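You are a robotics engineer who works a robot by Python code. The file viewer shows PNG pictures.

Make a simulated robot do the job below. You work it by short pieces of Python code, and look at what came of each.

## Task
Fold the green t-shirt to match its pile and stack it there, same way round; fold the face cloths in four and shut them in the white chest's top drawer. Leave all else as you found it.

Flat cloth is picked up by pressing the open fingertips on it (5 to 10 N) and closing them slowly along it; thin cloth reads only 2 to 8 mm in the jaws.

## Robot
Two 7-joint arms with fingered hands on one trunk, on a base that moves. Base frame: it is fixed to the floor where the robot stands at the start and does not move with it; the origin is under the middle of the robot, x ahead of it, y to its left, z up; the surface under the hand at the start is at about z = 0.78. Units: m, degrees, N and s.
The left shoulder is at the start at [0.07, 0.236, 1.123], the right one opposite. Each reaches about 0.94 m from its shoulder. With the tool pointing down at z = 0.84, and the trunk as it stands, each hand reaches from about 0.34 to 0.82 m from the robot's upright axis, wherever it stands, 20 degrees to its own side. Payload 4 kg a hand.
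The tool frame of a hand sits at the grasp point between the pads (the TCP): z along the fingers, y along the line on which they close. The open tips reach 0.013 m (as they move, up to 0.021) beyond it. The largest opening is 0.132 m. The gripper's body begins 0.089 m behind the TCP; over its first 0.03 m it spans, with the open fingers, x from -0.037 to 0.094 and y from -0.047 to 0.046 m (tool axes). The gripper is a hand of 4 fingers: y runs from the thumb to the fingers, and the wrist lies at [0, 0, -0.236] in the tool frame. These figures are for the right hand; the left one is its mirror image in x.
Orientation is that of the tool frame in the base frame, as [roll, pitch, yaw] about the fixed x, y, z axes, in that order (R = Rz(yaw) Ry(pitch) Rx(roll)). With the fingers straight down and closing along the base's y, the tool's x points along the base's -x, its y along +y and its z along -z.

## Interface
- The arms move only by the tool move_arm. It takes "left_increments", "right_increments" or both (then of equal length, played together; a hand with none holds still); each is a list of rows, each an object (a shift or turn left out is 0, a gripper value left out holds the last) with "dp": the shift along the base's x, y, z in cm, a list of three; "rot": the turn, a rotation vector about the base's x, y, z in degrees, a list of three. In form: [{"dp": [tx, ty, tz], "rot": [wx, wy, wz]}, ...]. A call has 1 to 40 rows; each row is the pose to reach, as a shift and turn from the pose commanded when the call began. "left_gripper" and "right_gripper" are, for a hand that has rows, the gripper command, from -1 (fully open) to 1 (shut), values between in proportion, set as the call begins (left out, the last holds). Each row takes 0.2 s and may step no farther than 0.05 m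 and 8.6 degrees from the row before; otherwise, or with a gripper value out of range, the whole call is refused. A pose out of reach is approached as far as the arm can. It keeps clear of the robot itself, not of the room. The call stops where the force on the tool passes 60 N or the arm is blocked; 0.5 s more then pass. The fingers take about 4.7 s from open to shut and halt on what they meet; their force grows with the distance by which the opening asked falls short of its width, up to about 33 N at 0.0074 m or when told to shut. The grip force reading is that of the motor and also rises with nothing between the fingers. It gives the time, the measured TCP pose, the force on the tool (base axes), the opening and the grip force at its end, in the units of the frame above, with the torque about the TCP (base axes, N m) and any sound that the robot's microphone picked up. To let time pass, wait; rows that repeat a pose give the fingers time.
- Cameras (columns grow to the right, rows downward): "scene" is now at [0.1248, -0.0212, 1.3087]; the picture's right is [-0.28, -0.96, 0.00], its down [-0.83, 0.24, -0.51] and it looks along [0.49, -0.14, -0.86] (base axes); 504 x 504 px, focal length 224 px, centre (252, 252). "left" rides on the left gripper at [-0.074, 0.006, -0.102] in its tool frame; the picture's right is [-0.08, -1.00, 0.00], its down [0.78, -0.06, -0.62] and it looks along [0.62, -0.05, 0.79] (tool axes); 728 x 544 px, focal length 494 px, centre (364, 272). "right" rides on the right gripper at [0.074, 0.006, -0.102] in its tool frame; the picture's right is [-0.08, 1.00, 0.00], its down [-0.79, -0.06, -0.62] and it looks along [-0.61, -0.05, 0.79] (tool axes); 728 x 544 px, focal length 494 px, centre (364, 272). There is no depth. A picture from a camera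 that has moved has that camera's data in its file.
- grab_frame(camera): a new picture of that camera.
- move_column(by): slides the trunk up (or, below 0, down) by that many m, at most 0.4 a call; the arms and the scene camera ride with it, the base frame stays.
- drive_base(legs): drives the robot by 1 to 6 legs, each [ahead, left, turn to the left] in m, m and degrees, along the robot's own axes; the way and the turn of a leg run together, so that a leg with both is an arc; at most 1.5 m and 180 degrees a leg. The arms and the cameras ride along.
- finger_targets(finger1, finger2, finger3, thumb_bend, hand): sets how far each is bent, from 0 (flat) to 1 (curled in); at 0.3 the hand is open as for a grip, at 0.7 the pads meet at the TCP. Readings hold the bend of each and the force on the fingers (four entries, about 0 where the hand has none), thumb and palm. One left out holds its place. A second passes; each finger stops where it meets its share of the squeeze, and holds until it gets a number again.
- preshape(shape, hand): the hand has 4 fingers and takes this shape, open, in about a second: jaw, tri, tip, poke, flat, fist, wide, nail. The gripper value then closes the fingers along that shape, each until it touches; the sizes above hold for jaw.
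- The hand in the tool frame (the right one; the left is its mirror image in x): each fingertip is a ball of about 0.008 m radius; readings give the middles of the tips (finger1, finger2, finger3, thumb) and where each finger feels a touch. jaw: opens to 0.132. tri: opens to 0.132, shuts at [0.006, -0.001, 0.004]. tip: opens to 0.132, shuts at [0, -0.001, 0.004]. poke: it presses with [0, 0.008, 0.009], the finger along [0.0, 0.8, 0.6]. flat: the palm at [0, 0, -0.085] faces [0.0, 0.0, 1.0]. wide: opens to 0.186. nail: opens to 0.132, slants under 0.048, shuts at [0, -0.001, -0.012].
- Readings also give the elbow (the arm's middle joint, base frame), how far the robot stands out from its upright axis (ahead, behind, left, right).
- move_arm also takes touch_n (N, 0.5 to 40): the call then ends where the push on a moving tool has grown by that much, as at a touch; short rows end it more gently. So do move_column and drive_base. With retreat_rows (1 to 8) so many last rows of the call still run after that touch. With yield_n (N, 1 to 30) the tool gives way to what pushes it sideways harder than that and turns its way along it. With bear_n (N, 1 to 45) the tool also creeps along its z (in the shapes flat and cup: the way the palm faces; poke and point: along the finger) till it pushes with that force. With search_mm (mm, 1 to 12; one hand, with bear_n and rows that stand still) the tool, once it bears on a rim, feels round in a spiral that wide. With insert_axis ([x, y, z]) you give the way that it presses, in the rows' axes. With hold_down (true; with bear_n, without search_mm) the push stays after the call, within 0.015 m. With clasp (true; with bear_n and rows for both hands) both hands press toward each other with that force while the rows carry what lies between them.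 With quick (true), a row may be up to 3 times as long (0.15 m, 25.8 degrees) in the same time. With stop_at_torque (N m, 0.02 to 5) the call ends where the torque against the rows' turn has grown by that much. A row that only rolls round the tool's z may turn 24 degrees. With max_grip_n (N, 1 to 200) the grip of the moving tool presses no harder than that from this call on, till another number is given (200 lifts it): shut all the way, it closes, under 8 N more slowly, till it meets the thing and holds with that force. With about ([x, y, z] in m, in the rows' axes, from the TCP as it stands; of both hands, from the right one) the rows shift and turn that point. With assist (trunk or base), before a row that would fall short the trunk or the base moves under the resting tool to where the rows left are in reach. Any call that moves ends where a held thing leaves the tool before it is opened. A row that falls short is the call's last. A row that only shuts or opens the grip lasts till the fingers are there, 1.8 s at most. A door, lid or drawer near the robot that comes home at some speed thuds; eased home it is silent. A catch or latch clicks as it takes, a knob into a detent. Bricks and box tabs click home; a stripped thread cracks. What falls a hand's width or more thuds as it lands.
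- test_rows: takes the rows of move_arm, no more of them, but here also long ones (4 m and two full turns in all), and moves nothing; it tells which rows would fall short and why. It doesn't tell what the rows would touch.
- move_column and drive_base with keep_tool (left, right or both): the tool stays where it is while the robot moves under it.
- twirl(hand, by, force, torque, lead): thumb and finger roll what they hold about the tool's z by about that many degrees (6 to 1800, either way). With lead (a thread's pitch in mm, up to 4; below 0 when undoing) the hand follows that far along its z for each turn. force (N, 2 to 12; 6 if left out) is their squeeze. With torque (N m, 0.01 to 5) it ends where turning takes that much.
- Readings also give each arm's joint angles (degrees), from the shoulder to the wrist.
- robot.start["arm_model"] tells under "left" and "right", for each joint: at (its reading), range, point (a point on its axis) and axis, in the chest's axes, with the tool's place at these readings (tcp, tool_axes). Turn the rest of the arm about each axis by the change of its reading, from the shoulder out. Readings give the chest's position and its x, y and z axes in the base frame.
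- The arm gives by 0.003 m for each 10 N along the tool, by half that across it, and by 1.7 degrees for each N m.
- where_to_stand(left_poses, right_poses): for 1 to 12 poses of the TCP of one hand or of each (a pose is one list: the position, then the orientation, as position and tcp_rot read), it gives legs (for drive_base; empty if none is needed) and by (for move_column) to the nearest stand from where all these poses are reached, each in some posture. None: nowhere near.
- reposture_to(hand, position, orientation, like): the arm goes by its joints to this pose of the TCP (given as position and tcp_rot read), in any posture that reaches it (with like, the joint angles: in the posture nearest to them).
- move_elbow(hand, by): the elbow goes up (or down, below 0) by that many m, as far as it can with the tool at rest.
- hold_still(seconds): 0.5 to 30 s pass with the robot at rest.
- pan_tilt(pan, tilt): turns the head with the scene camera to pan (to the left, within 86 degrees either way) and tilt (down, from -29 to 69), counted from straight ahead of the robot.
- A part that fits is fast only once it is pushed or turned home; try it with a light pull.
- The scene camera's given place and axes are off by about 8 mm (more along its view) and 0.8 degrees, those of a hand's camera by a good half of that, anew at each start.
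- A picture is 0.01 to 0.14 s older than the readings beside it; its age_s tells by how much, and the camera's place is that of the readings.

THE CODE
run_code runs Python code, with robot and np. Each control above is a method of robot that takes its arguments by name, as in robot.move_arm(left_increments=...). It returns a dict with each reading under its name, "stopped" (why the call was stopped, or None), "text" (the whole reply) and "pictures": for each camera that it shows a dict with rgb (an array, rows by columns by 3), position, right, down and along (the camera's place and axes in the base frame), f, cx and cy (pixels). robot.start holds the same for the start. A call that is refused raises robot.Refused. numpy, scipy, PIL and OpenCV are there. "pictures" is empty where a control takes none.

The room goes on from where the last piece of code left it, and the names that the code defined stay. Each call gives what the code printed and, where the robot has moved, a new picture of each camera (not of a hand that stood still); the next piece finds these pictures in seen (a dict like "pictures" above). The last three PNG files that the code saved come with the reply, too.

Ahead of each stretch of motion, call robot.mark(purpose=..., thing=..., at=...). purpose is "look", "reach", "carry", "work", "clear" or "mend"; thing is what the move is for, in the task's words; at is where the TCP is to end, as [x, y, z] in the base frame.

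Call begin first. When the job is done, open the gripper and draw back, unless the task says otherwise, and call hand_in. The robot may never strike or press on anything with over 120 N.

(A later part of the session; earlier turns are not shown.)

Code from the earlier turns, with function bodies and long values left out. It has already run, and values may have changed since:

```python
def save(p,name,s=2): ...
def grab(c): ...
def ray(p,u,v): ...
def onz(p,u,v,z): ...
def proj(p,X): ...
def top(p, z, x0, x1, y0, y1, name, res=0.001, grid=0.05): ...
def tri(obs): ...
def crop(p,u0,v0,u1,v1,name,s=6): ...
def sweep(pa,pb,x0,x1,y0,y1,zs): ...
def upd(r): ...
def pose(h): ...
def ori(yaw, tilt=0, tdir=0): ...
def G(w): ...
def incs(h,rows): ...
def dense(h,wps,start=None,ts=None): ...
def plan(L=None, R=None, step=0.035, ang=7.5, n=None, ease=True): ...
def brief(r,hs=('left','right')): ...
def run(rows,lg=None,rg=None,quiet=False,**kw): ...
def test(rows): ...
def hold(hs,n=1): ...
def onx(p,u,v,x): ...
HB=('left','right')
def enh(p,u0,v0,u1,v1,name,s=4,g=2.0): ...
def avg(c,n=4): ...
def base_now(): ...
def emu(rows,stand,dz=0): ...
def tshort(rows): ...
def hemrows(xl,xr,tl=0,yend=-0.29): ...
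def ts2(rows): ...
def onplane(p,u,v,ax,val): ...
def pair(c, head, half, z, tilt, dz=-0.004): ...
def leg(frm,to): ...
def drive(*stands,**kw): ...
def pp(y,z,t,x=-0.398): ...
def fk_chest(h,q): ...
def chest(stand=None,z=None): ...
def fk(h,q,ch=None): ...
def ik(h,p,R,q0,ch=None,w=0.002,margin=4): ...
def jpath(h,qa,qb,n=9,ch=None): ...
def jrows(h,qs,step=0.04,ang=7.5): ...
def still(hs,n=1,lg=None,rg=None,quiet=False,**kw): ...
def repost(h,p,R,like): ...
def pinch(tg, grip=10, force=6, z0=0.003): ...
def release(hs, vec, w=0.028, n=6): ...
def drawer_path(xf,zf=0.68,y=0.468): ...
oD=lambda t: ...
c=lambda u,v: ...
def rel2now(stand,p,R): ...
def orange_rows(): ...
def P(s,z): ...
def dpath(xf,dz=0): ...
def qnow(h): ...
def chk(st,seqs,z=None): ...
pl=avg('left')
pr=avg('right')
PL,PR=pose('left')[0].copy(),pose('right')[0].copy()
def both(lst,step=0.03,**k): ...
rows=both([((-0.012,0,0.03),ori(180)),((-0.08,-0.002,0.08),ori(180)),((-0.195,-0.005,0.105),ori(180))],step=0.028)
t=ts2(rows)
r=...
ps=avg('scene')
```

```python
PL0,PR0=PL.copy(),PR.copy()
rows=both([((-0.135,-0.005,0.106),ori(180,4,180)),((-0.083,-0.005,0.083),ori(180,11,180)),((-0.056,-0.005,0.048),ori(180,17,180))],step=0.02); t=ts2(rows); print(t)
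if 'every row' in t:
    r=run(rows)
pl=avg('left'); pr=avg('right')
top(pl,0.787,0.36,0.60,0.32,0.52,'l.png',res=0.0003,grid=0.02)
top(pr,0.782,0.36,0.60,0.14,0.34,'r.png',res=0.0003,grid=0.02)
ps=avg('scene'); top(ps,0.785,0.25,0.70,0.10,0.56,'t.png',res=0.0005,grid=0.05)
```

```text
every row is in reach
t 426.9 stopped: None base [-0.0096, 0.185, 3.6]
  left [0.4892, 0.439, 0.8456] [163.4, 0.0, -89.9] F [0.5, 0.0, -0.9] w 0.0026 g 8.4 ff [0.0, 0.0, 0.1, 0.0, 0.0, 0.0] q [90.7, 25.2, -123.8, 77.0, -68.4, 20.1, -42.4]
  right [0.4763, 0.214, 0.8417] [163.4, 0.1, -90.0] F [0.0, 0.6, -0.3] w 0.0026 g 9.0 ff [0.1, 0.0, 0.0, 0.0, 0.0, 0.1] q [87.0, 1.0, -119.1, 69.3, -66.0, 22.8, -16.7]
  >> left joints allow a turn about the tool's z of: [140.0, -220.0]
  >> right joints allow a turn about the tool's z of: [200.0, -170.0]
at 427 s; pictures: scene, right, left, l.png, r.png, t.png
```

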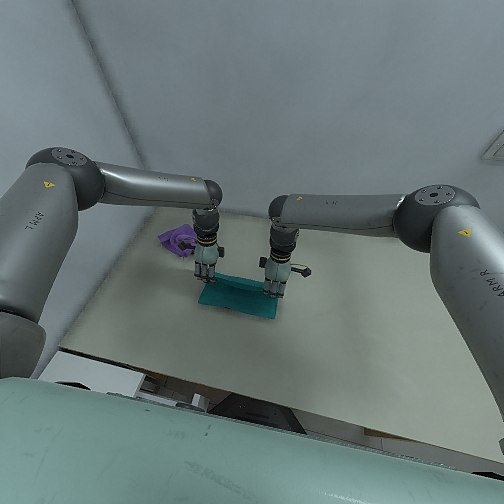

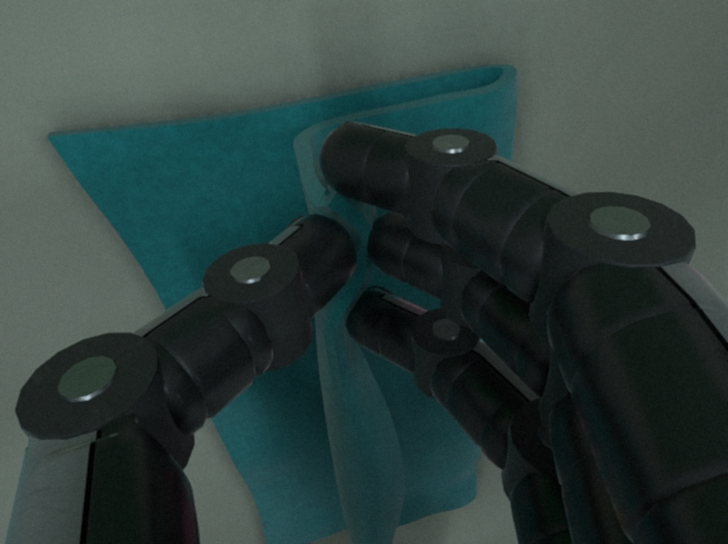

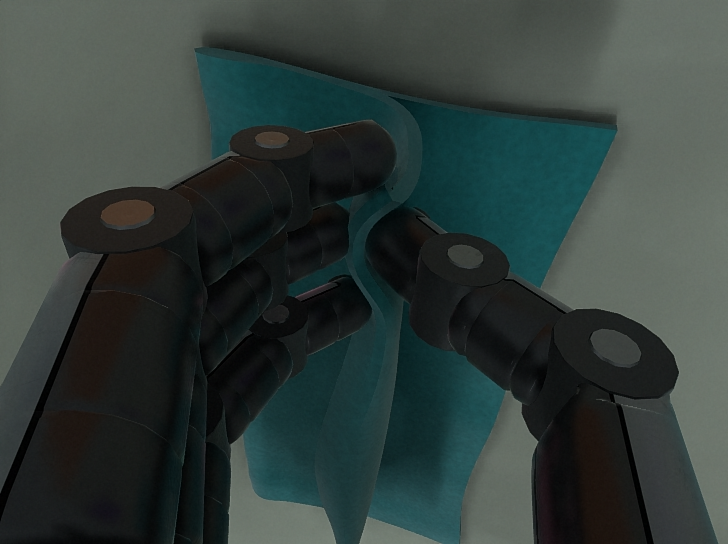

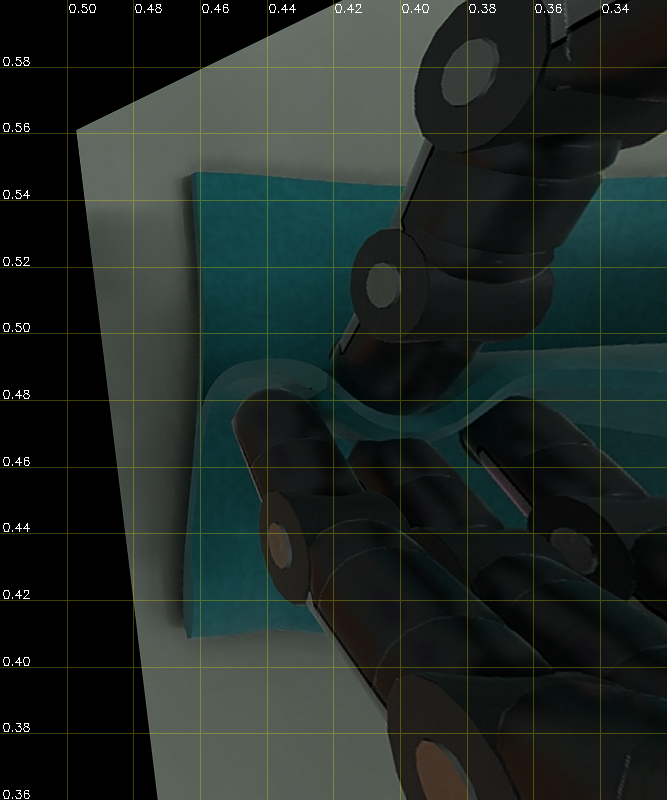

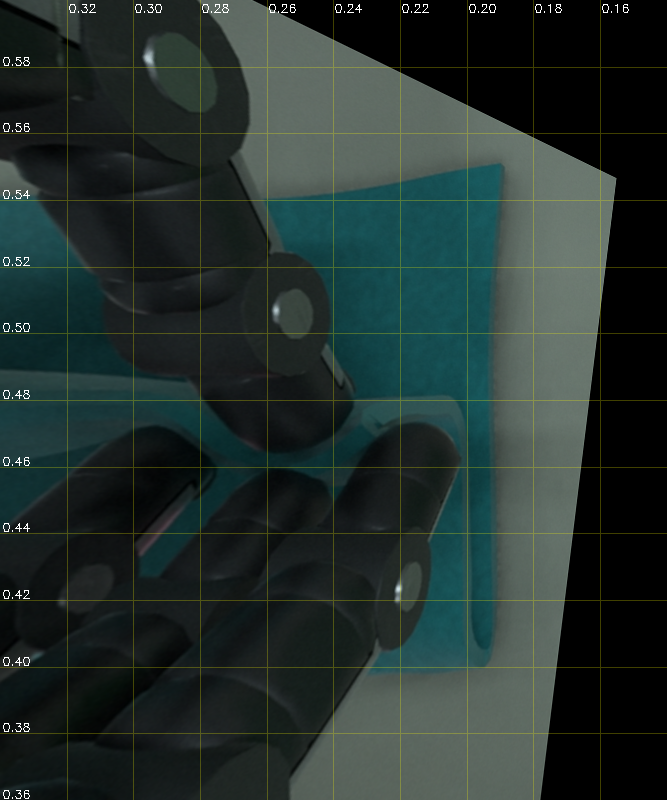

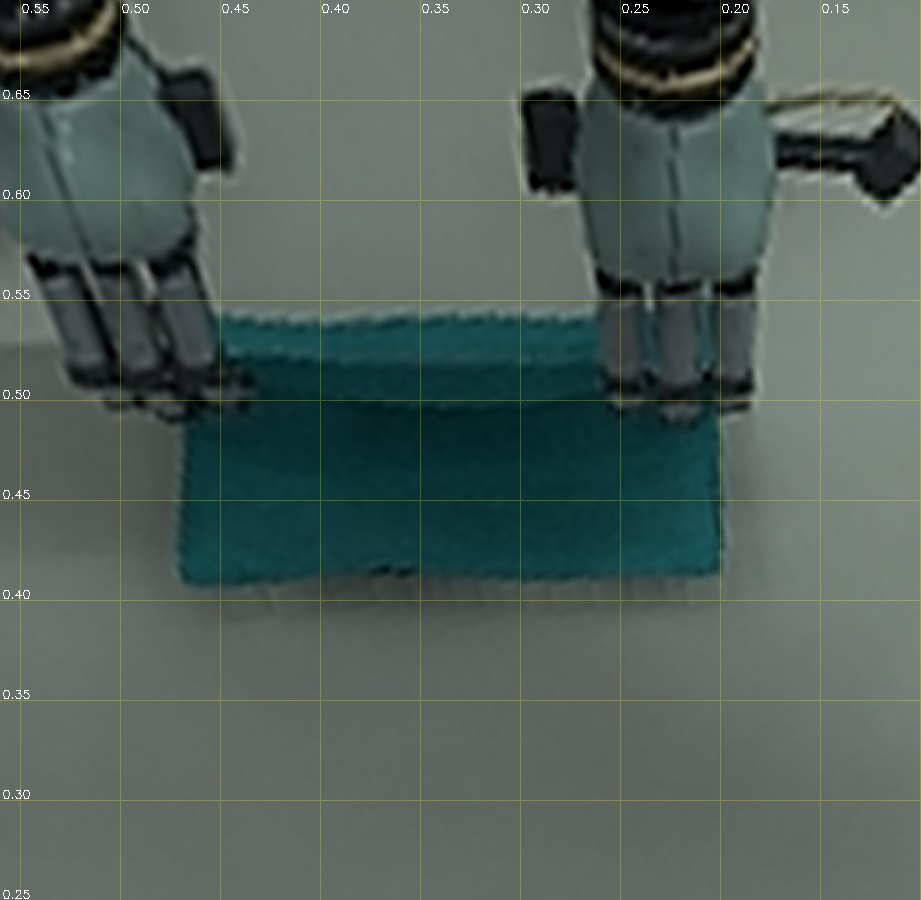

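```python
o=ori(180,20,180)
rows=plan(L=[((0.504,0.439,0.828),o),((0.513,0.439,0.809),o)],R=[((0.496,0.214,0.824),o),((0.507,0.214,0.805),o)],step=0.012); t=ts2(rows); print(t)
if 'every row' in t:
    r=run(rows)
pl=avg('left'); pr=avg('right')
top(pl,0.789,0.36,0.60,0.32,0.52,'l.png',res=0.0003,grid=0.02)
top(pr,0.784,0.36,0.60,0.14,0.34,'r.png',res=0.0003,grid=0.02)
ps=avg('scene'); top(ps,0.785,0.25,0.70,0.10,0.56,'t.png',res=0.0005,grid=0.05)
```

```text
every row is in reach
t 429.1 stopped: None base [-0.0096, 0.185, 3.6]
  left [0.513, 0.439, 0.8088] [159.7, 0.2, -90.0] F [0.8, -0.4, 0.3] w 0.0026 g 8.4 ff [0.1, 0.0, 0.1, 0.0, 0.1, 0.0] q [84.9, 15.3, -128.4, 57.2, -68.9, 29.3, -50.9]
  right [0.5071, 0.2143, 0.8045] [159.9, -0.3, -90.4] F [0.4, 0.8, 0.4] w 0.0026 g 8.9 ff [0.0, 0.0, 0.0, 0.1, 0.1, 0.1] q [81.5, -8.9, -128.3, 45.7, -65.9, 36.1, -27.3]
  >> left joints allow a turn about the tool's z of: [130.0, -230.0]
  >> right joints allow a turn about the tool's z of: [220.0, -160.0]
at 429 s; pictures: scene, right, left, l.png, r.png, t.png
```

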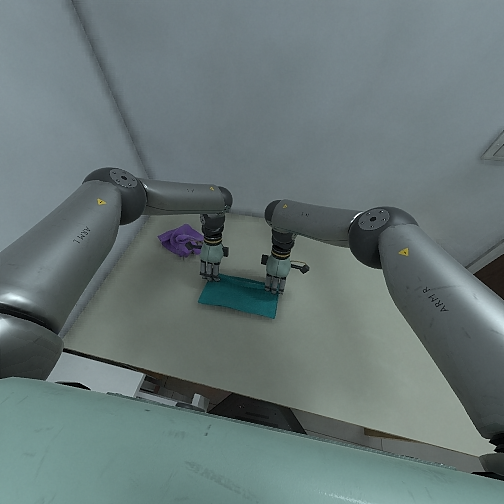

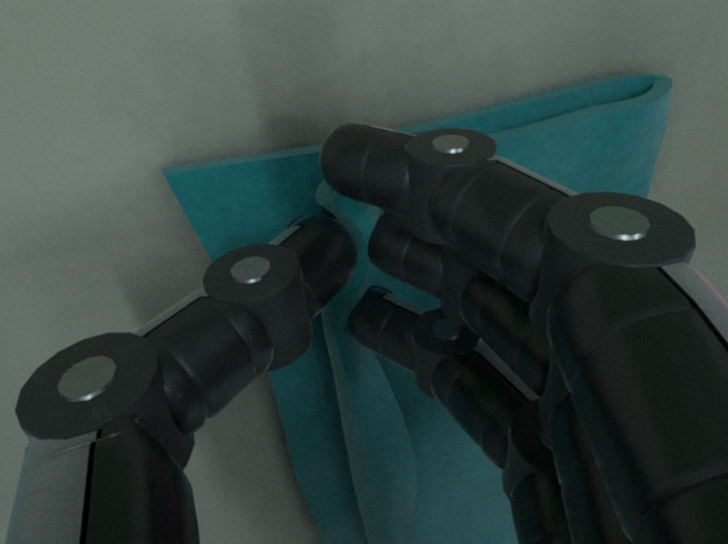

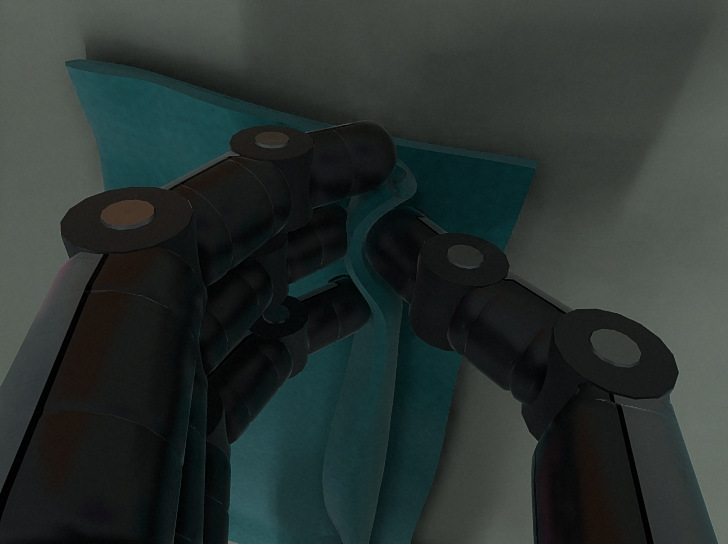

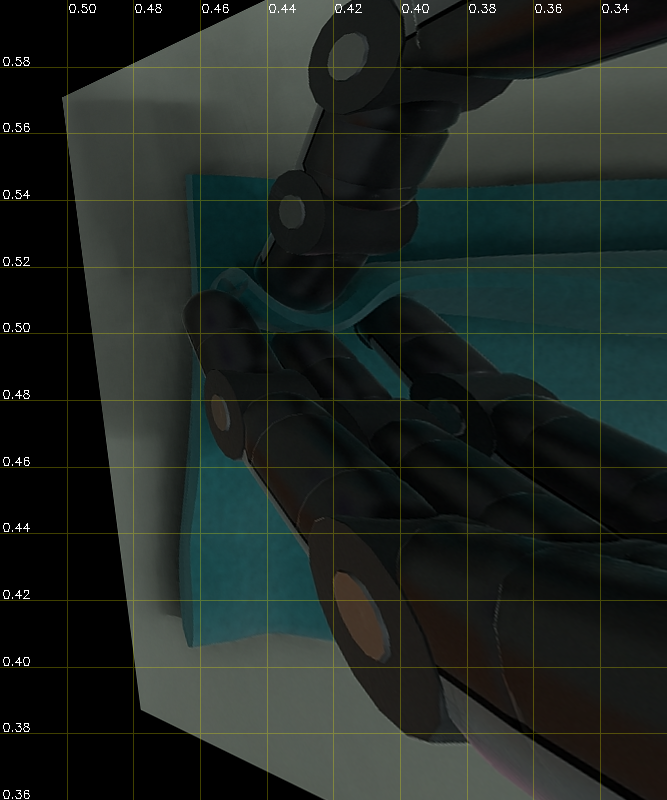

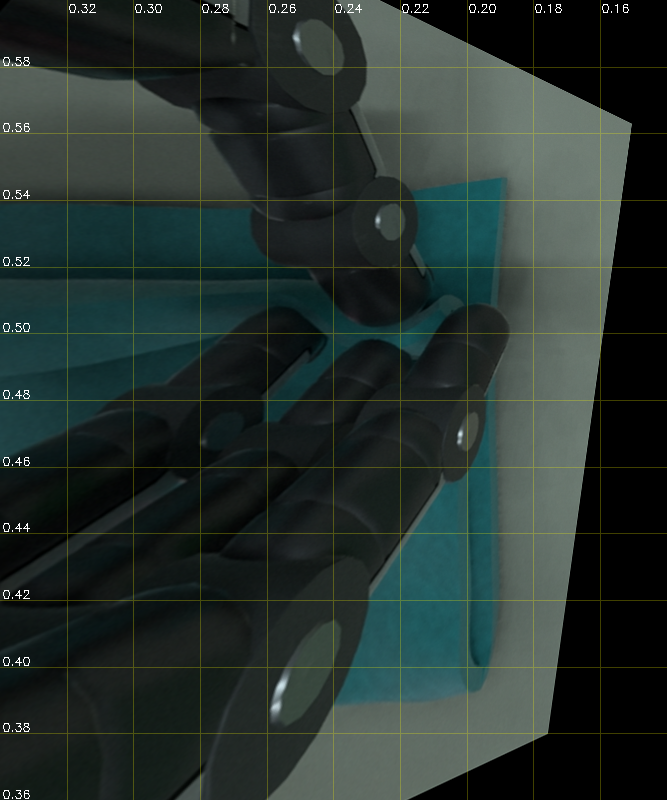

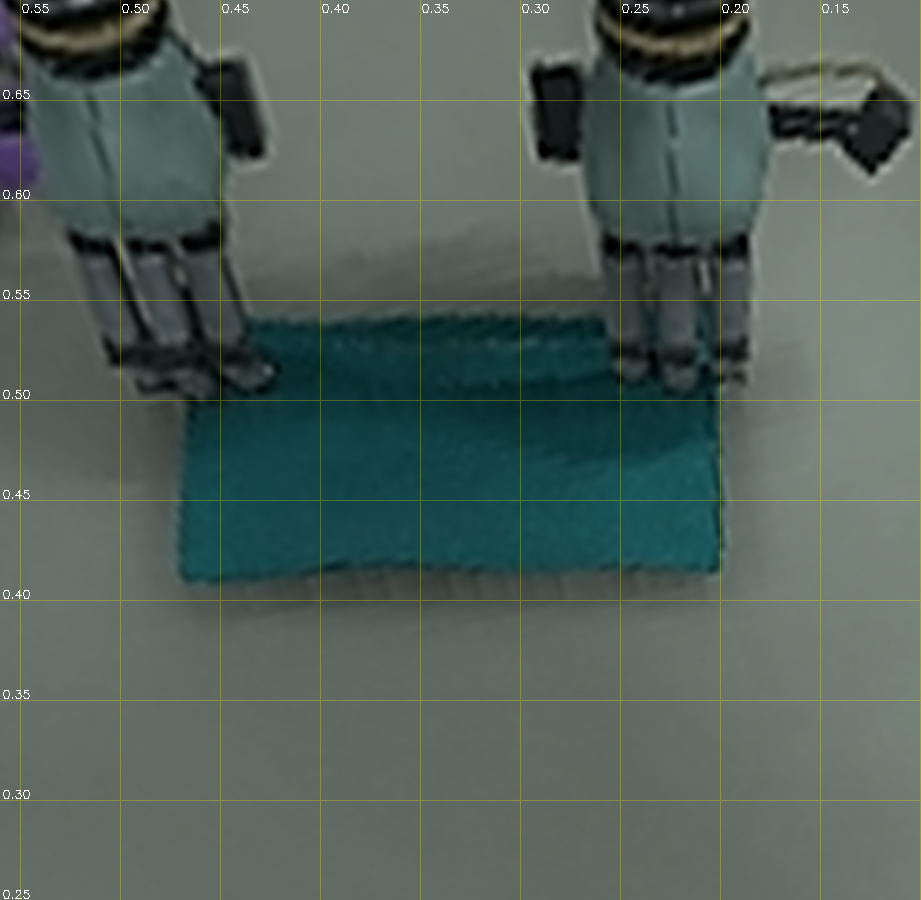

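```python
robot.mark(purpose='clear',thing='face cloths (teal)',at=[0.535,0.44,0.84])
r=release(HB,(0.012,0,0.004),w=0.028,n=7)
pl=avg('left'); pr=avg('right'); enh(pl,100,20,620,520,'l.png',2,2.0); enh(pr,100,20,680,520,'r.png',2,2.0)
```

```text
t 430.9 stopped: None base [-0.0096, 0.185, 3.6]
  left [0.5251, 0.4399, 0.8122] [159.7, 0.2, -89.9] F [0.3, 0.5, -1.0] w 0.029 g 0.1 ff [0.1, 0.1, 0.1, 0.0, 0.0, 0.1] q [84.7, 12.9, -129.9, 52.5, -69.5, 32.1, -53.0]
  right [0.5192, 0.214, 0.8078] [159.8, -0.4, -90.4] F [0.0, -0.2, -0.5] w 0.0277 g 0.1 ff [0.0, 0.1, 0.0, 0.1, 0.0, 0.0] q [81.3, -11.3, -131.6, 40.6, -66.0, 40.3, -29.2]
  >> left joints allow a turn about the tool's z of: [130.0, -230.0]
  >> right joints allow a turn about the tool's z of: [180.0, -160.0]
at 431 s; pictures: scene, right, left, l.png, r.png
```

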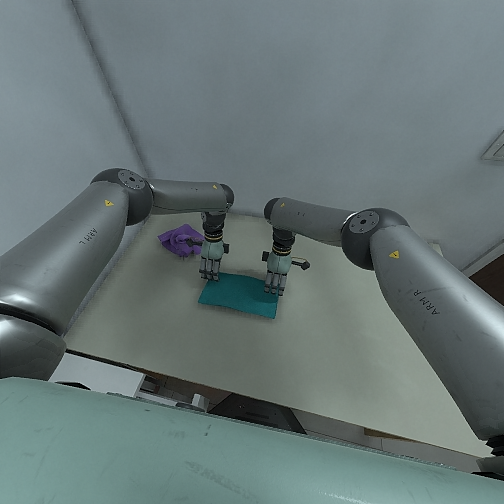

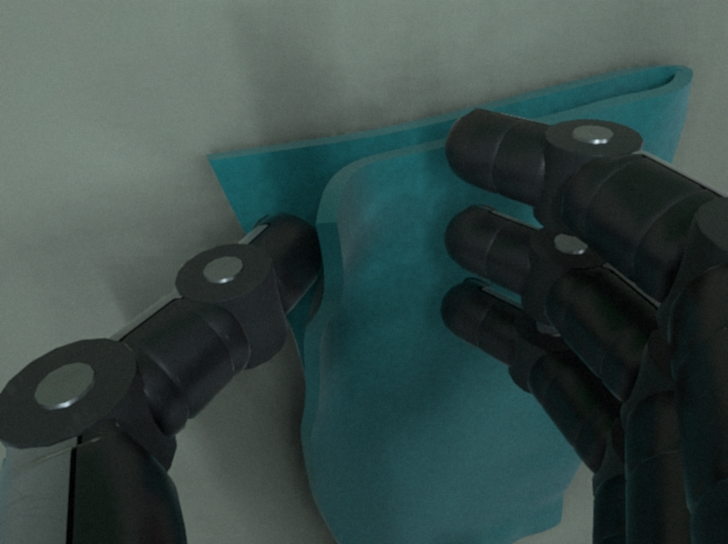

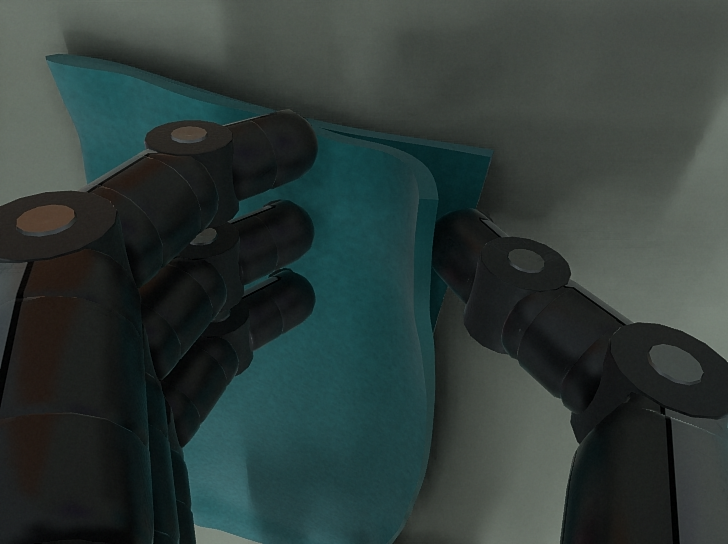

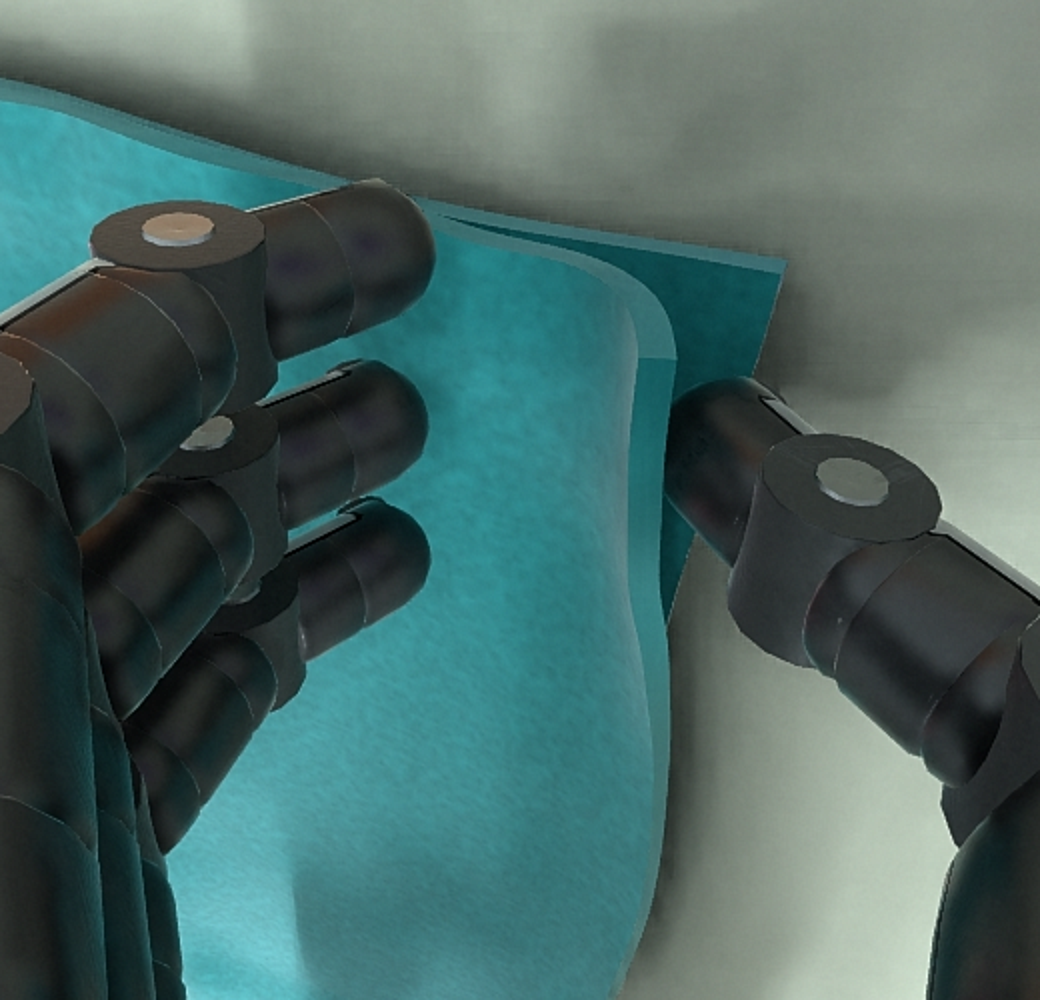

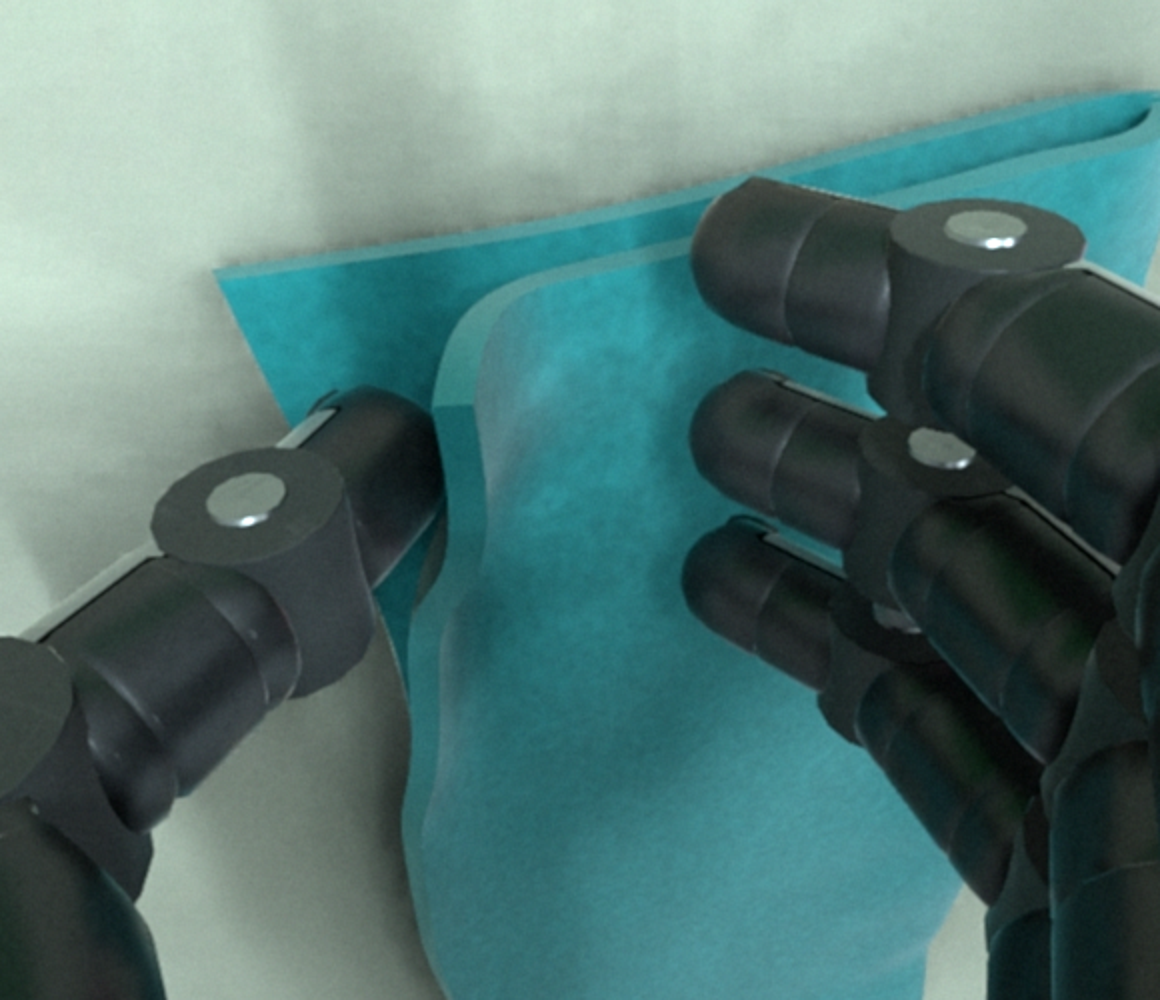

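```python
L=[((0.545,0.44,0.819),ori(180,13,180)),((0.55,0.44,0.85),ori(184,6,180)),((0.515,0.441,0.875),ori(225)),((0.478,0.442,0.868),ori(270))]
R=[((0.539,0.214,0.815),ori(180,13,180)),((0.543,0.208,0.85),ori(180,6,180)),((0.50,0.09,0.91),ori(182)),((0.43,-0.05,0.94),ori(184))]
rows=plan(L=L,R=R,step=0.022,ang=8); t=ts2(rows); print(len(rows['left']),t)
if 'every row' in t:
    r=run(rows,lg=G(0.04))
pl=avg('left'); top(pl,0.789,0.38,0.60,0.32,0.52,'l.png',res=0.0003,grid=0.02)
ps=avg('scene'); top(ps,0.785,0.30,0.65,0.10,0.56,'t.png',res=0.0005,grid=0.05)
```

```text
19 every row is in reach
t 435.8 stopped: None base [-0.0096, 0.185, 3.6]
  left [0.4776, 0.4421, 0.8684] [-179.9, 0.1, -0.1] F [0.3, 0.4, -0.8] w 0.0403 g 0.1 ff [0.1, 0.0, 0.1, 0.0, 0.1, 0.1] q [86.1, 41.7, -107.8, 100.4, -70.5, -6.6, 54.2]
  right [0.4298, -0.0504, 0.9407] [-179.9, 0.0, -85.8] F [-0.1, 0.2, 0.0] w 0.0281 g 0.0 ff [0.0, 0.0, 0.1, 0.1, 0.0, 0.1] q [108.0, 51.8, -124.3, 124.0, -67.3, -2.0, -22.0]
  >> left joints allow a turn about the tool's z of: [240.0, -120.0]
  >> right joints allow a turn about the tool's z of: [190.0, -150.0]
at 436 s; pictures: scene, right, left, l.png, t.png
```

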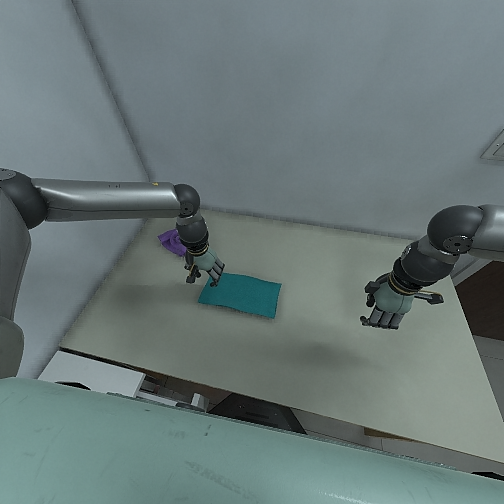

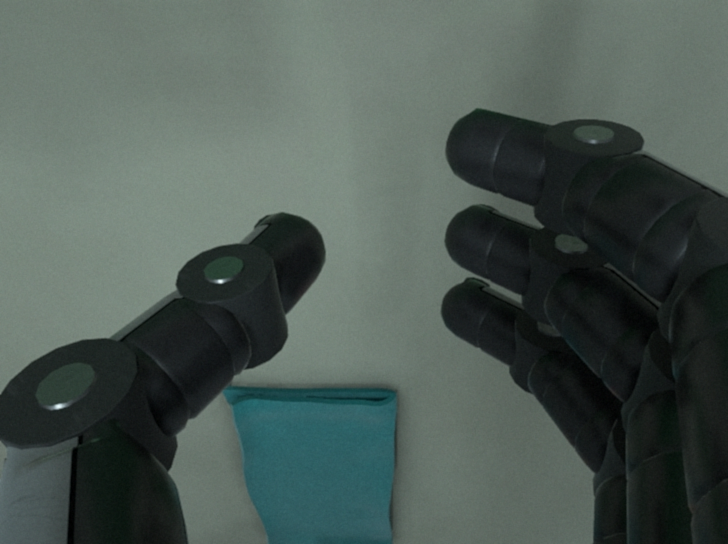

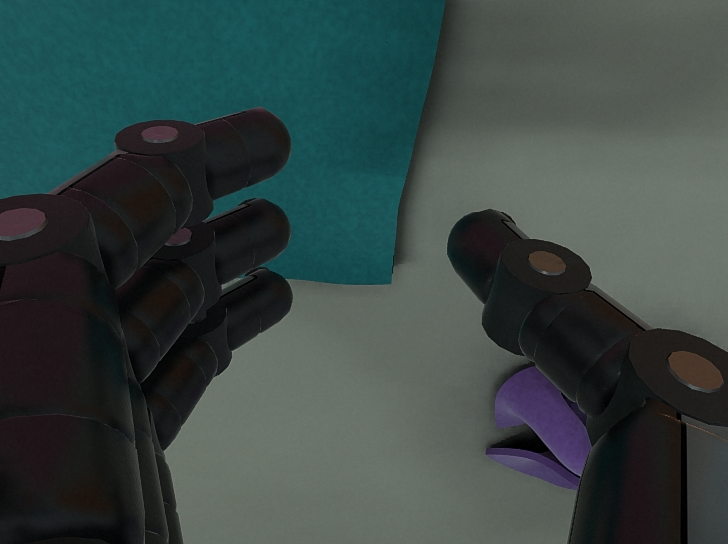

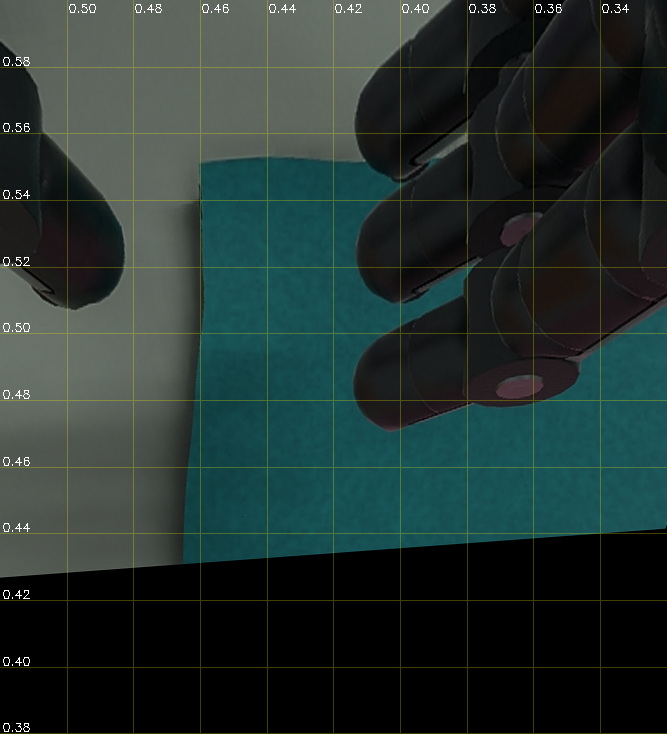

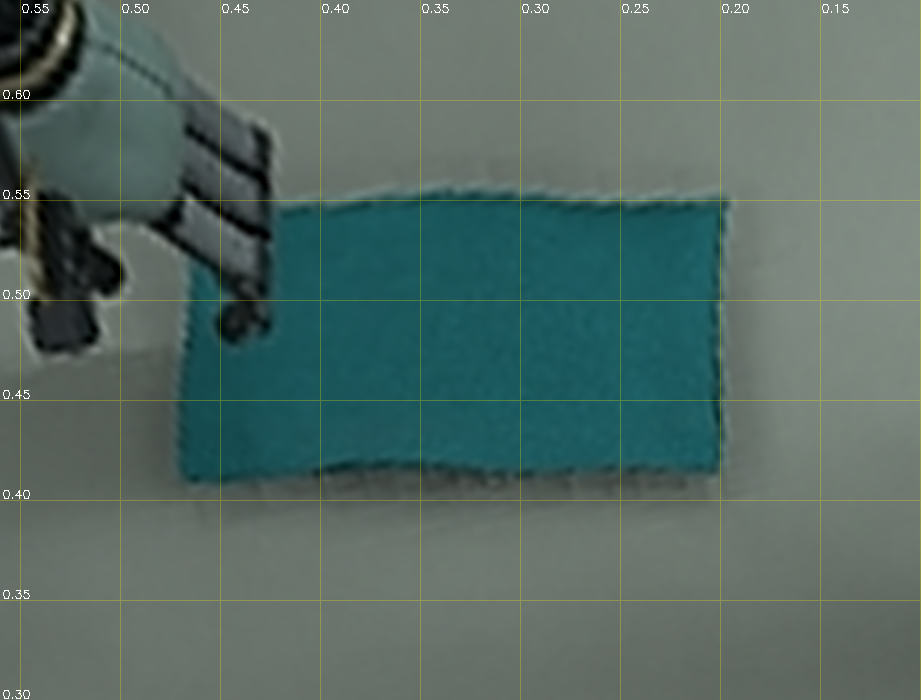

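```python
robot.mark(purpose='reach',thing='face cloths (teal)',at=[0.481,0.441,0.801])
o=ori(270,7,270)
rows=plan(L=[((0.481,0.441,0.826),o),((0.481,0.441,0.802),o)],step=0.022); t=ts2(rows); print(t)
if 'every row' in t:
    run(rows,quiet=True)
    r=still(('left',),4,bear_n=6)
    r=still(('left',),1,lg=1,bear_n=6,max_grip_n=10); print(r['left_fingertips'])
pl=avg('left'); enh(pl,200,40,600,460,'l.png',3,2.2)
ps=avg('scene'); top(ps,0.785,0.30,0.65,0.10,0.56,'t.png',res=0.0005,grid=0.05)
```

```text
every row is in reach
t 438.2 stopped: None base [-0.0096, 0.185, 3.6]
  left [0.481, 0.4409, 0.8015] [172.9, -0.3, 0.1] F [0.2, 2.1, 7.5] w 0.0393 g 0.0 ff [0.0, 0.1, 0.1, 0.1, 5.9, 0.1] q [78.4, 43.0, -109.3, 92.7, -57.8, -5.0, 44.6]
  >> left joints allow a turn about the tool's z of: [230.0, -140.0]
t 440.6 stopped: None base [-0.0096, 0.185, 3.6]
  left [0.4816, 0.4385, 0.802] [172.4, -0.3, 0.0] F [1.1, -1.8, 5.9] w 0.0063 g 9.8 ff [0.1, 0.1, 0.0, 0.1, 0.1, 0.0] q [78.2, 43.2, -109.1, 92.8, -57.4, -4.7, 44.4]
  >> left joints allow a turn about the tool's z of: [230.0, -140.0]
[[-0.0233, 0.0101, 0.0053], [-0.0005, 0.0163, 0.006], [0.023, 0.009, 0.0045], [-0.0007, -0.0098, 0.0036]]
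at 441 s; pictures: scene, left, l.png, t.png
```

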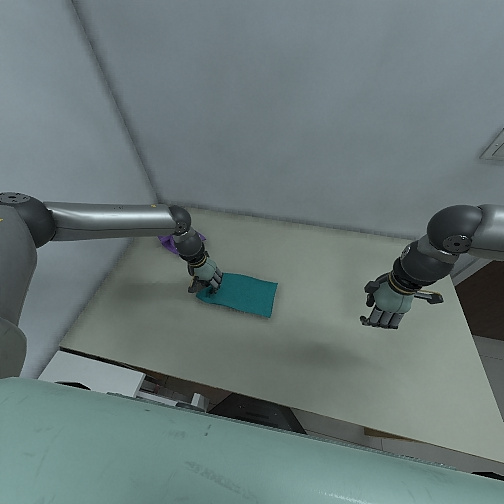

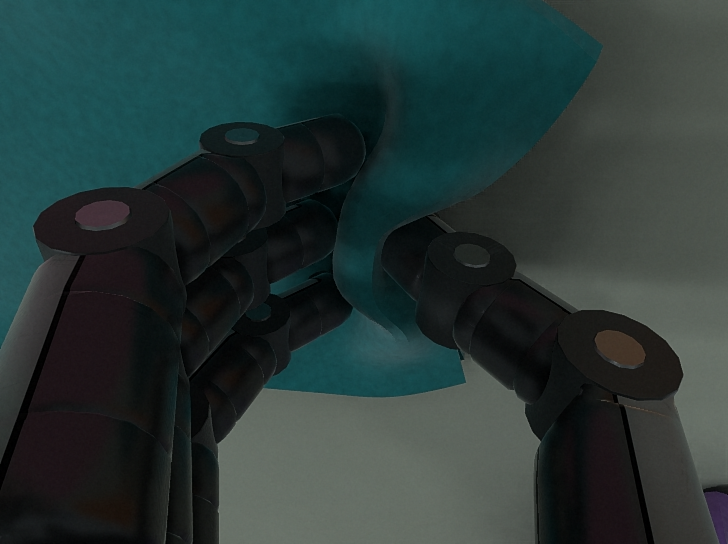

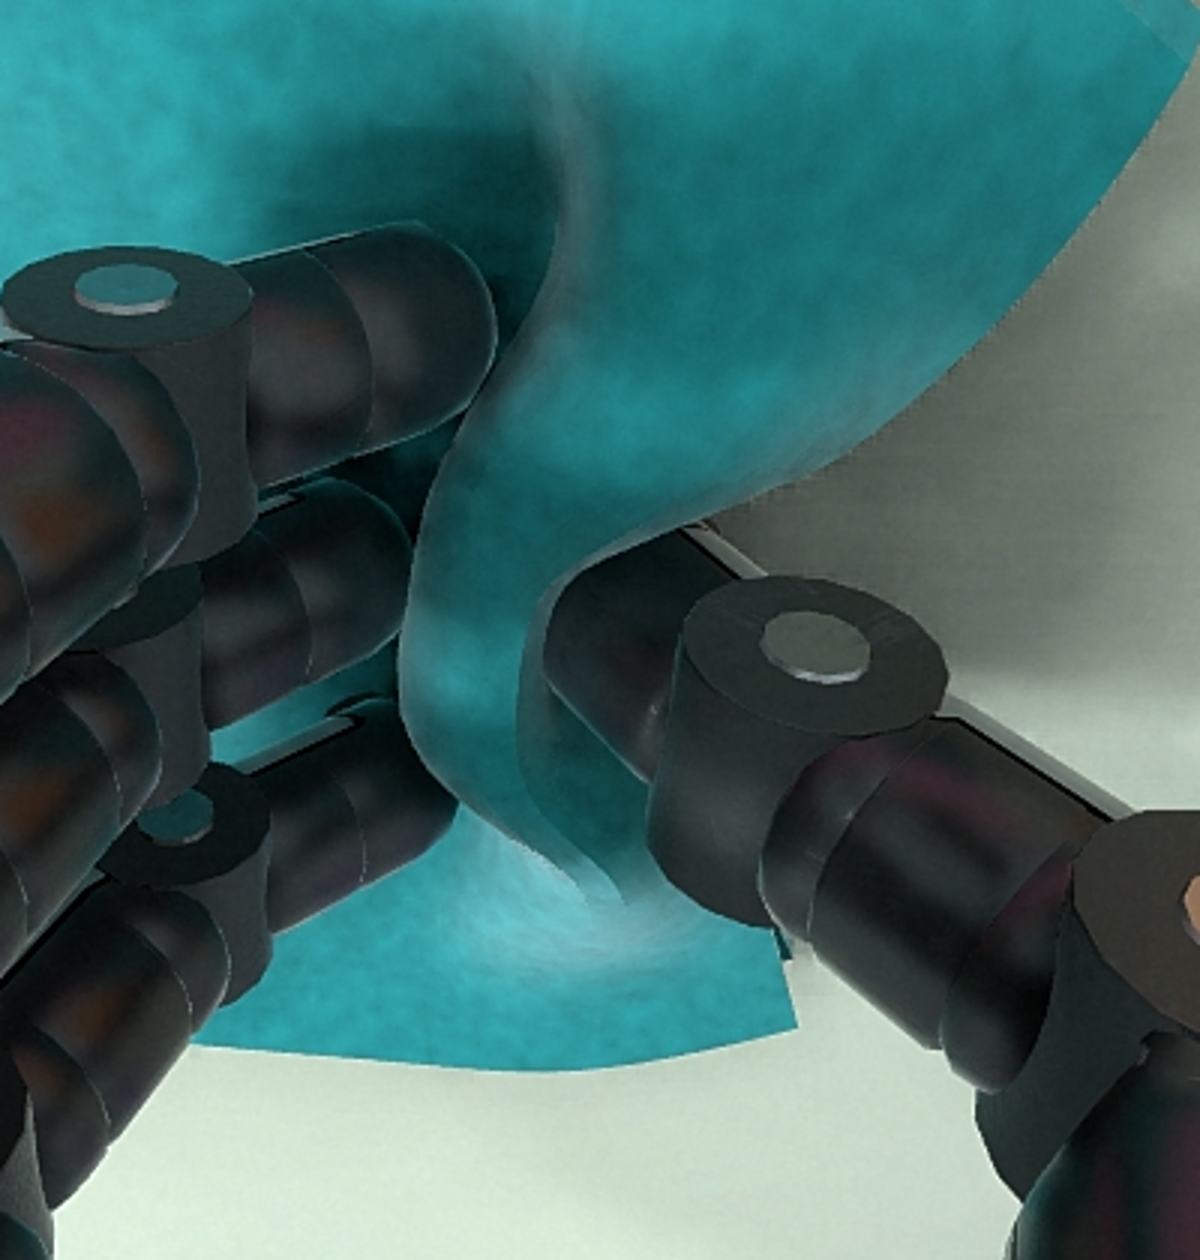

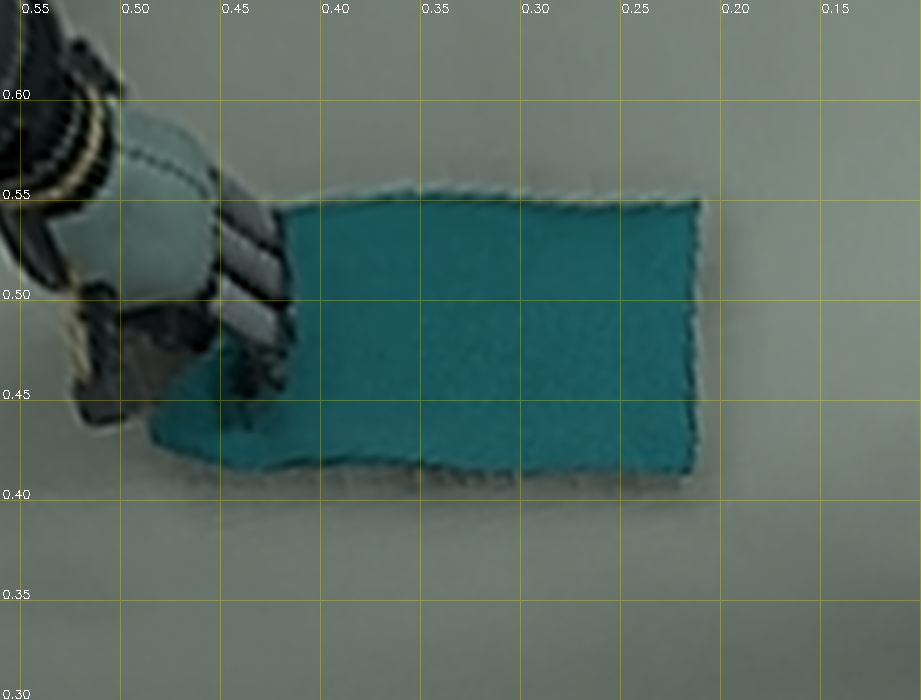

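```python
robot.mark(purpose='work',thing='face cloths (teal)',at=[0.482,0.255,0.818])
W=[((0.4816,0.431,0.835),ori(270,4,270)),((0.4816,0.395,0.88),ori(270))]
rows=plan(L=W,step=0.02,ease=False); t=ts2(rows); print(t)
if 'every row' in t:
    run(rows)
pl=avg('left'); enh(pl,150,0,700,460,'l.png',2,2.2)
ps=avg('scene',6); enh(ps,170,240,300,340,'s.png',8,1.8)
```

```text
every row is in reach
t 442.2 stopped: None base [-0.0096, 0.185, 3.6]
  left [0.4808, 0.397, 0.877] [-179.3, 0.1, 0.1] F [0.2, 0.2, -1.3] w 0.005 g 9.4 ff [0.0, 0.1, 0.0, 0.1, 0.1, 0.0] q [85.7, 35.6, -105.6, 99.9, -73.3, -6.9, 60.3]
  >> left joints allow a turn about the tool's z of: [240.0, -110.0]
at 442 s; pictures: scene, left, l.png, s.png
```

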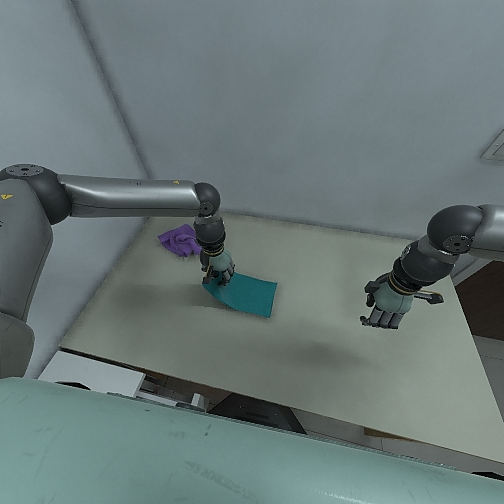

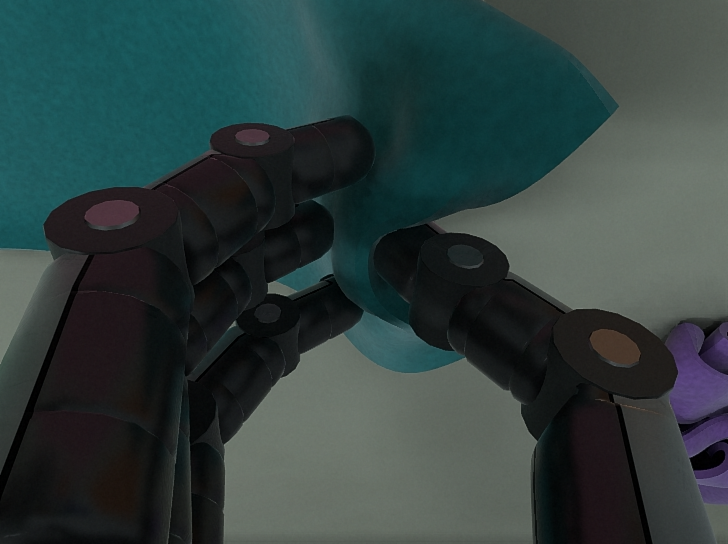

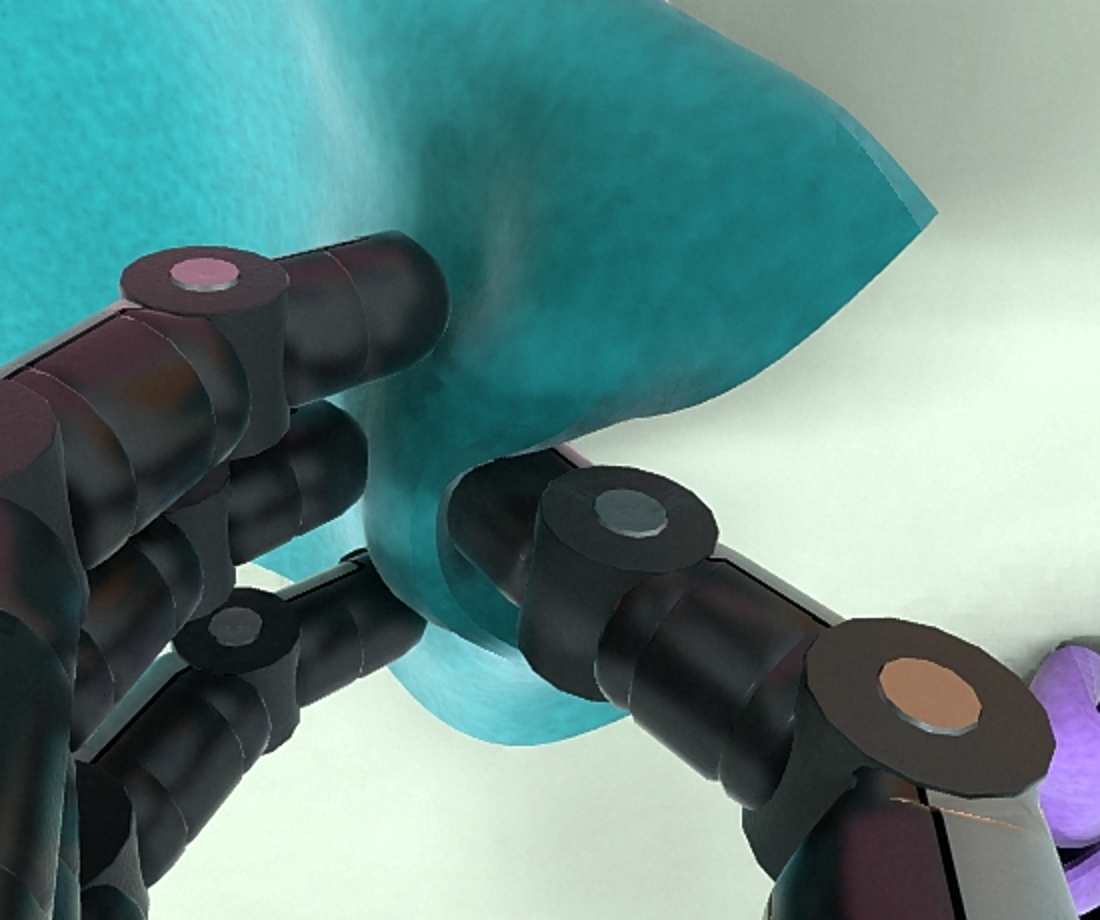

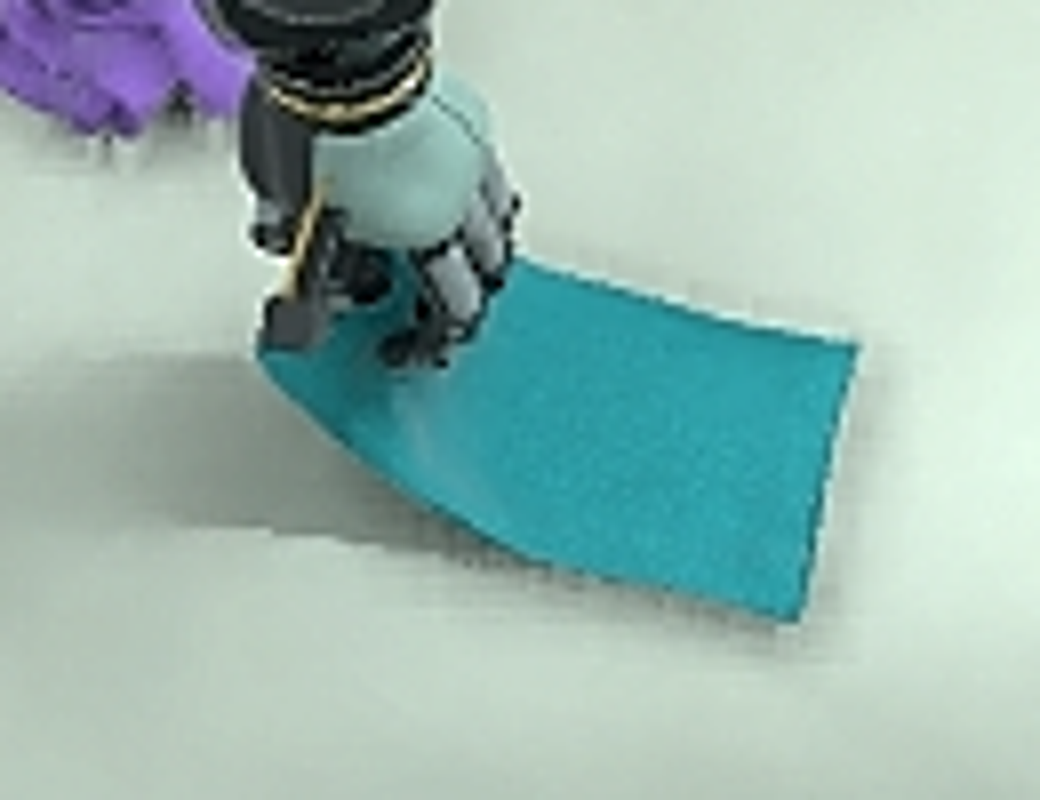

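```python
W=[((0.4816,0.335,0.895),ori(270,8,90)),((0.482,0.292,0.876),ori(270,16,90)),((0.482,0.272,0.848),ori(270,20,90))]
rows=plan(L=W,step=0.02); t=ts2(rows); print(t)
if 'every row' in t:
    run(rows)
pl=avg('left'); top(pl,0.790,0.38,0.60,0.16,0.40,'l.png',res=0.0003,grid=0.02)
pr=avg('right'); enh(pr,180,340,460,544,'r.png',4,2.0)
ps=avg('scene',6); top(ps,0.785,0.30,0.65,0.10,0.46,'t.png',res=0.0005,grid=0.05)
```

```text
every row is in reach
t 445.0 stopped: None base [-0.0096, 0.185, 3.6]
  left [0.482, 0.2716, 0.8481] [-160.1, -0.1, 0.2] F [0.5, 0.5, -0.9] w 0.0046 g 10.1 ff [0.0, 0.0, 0.1, 0.0, 0.1, 0.1] q [92.4, -6.0, -127.0, 80.0, -73.3, 5.7, 82.2]
  >> left joints allow a turn about the tool's z of: [260.0, -90.0]
at 445 s; pictures: scene, left, l.png, r.png, t.png
```

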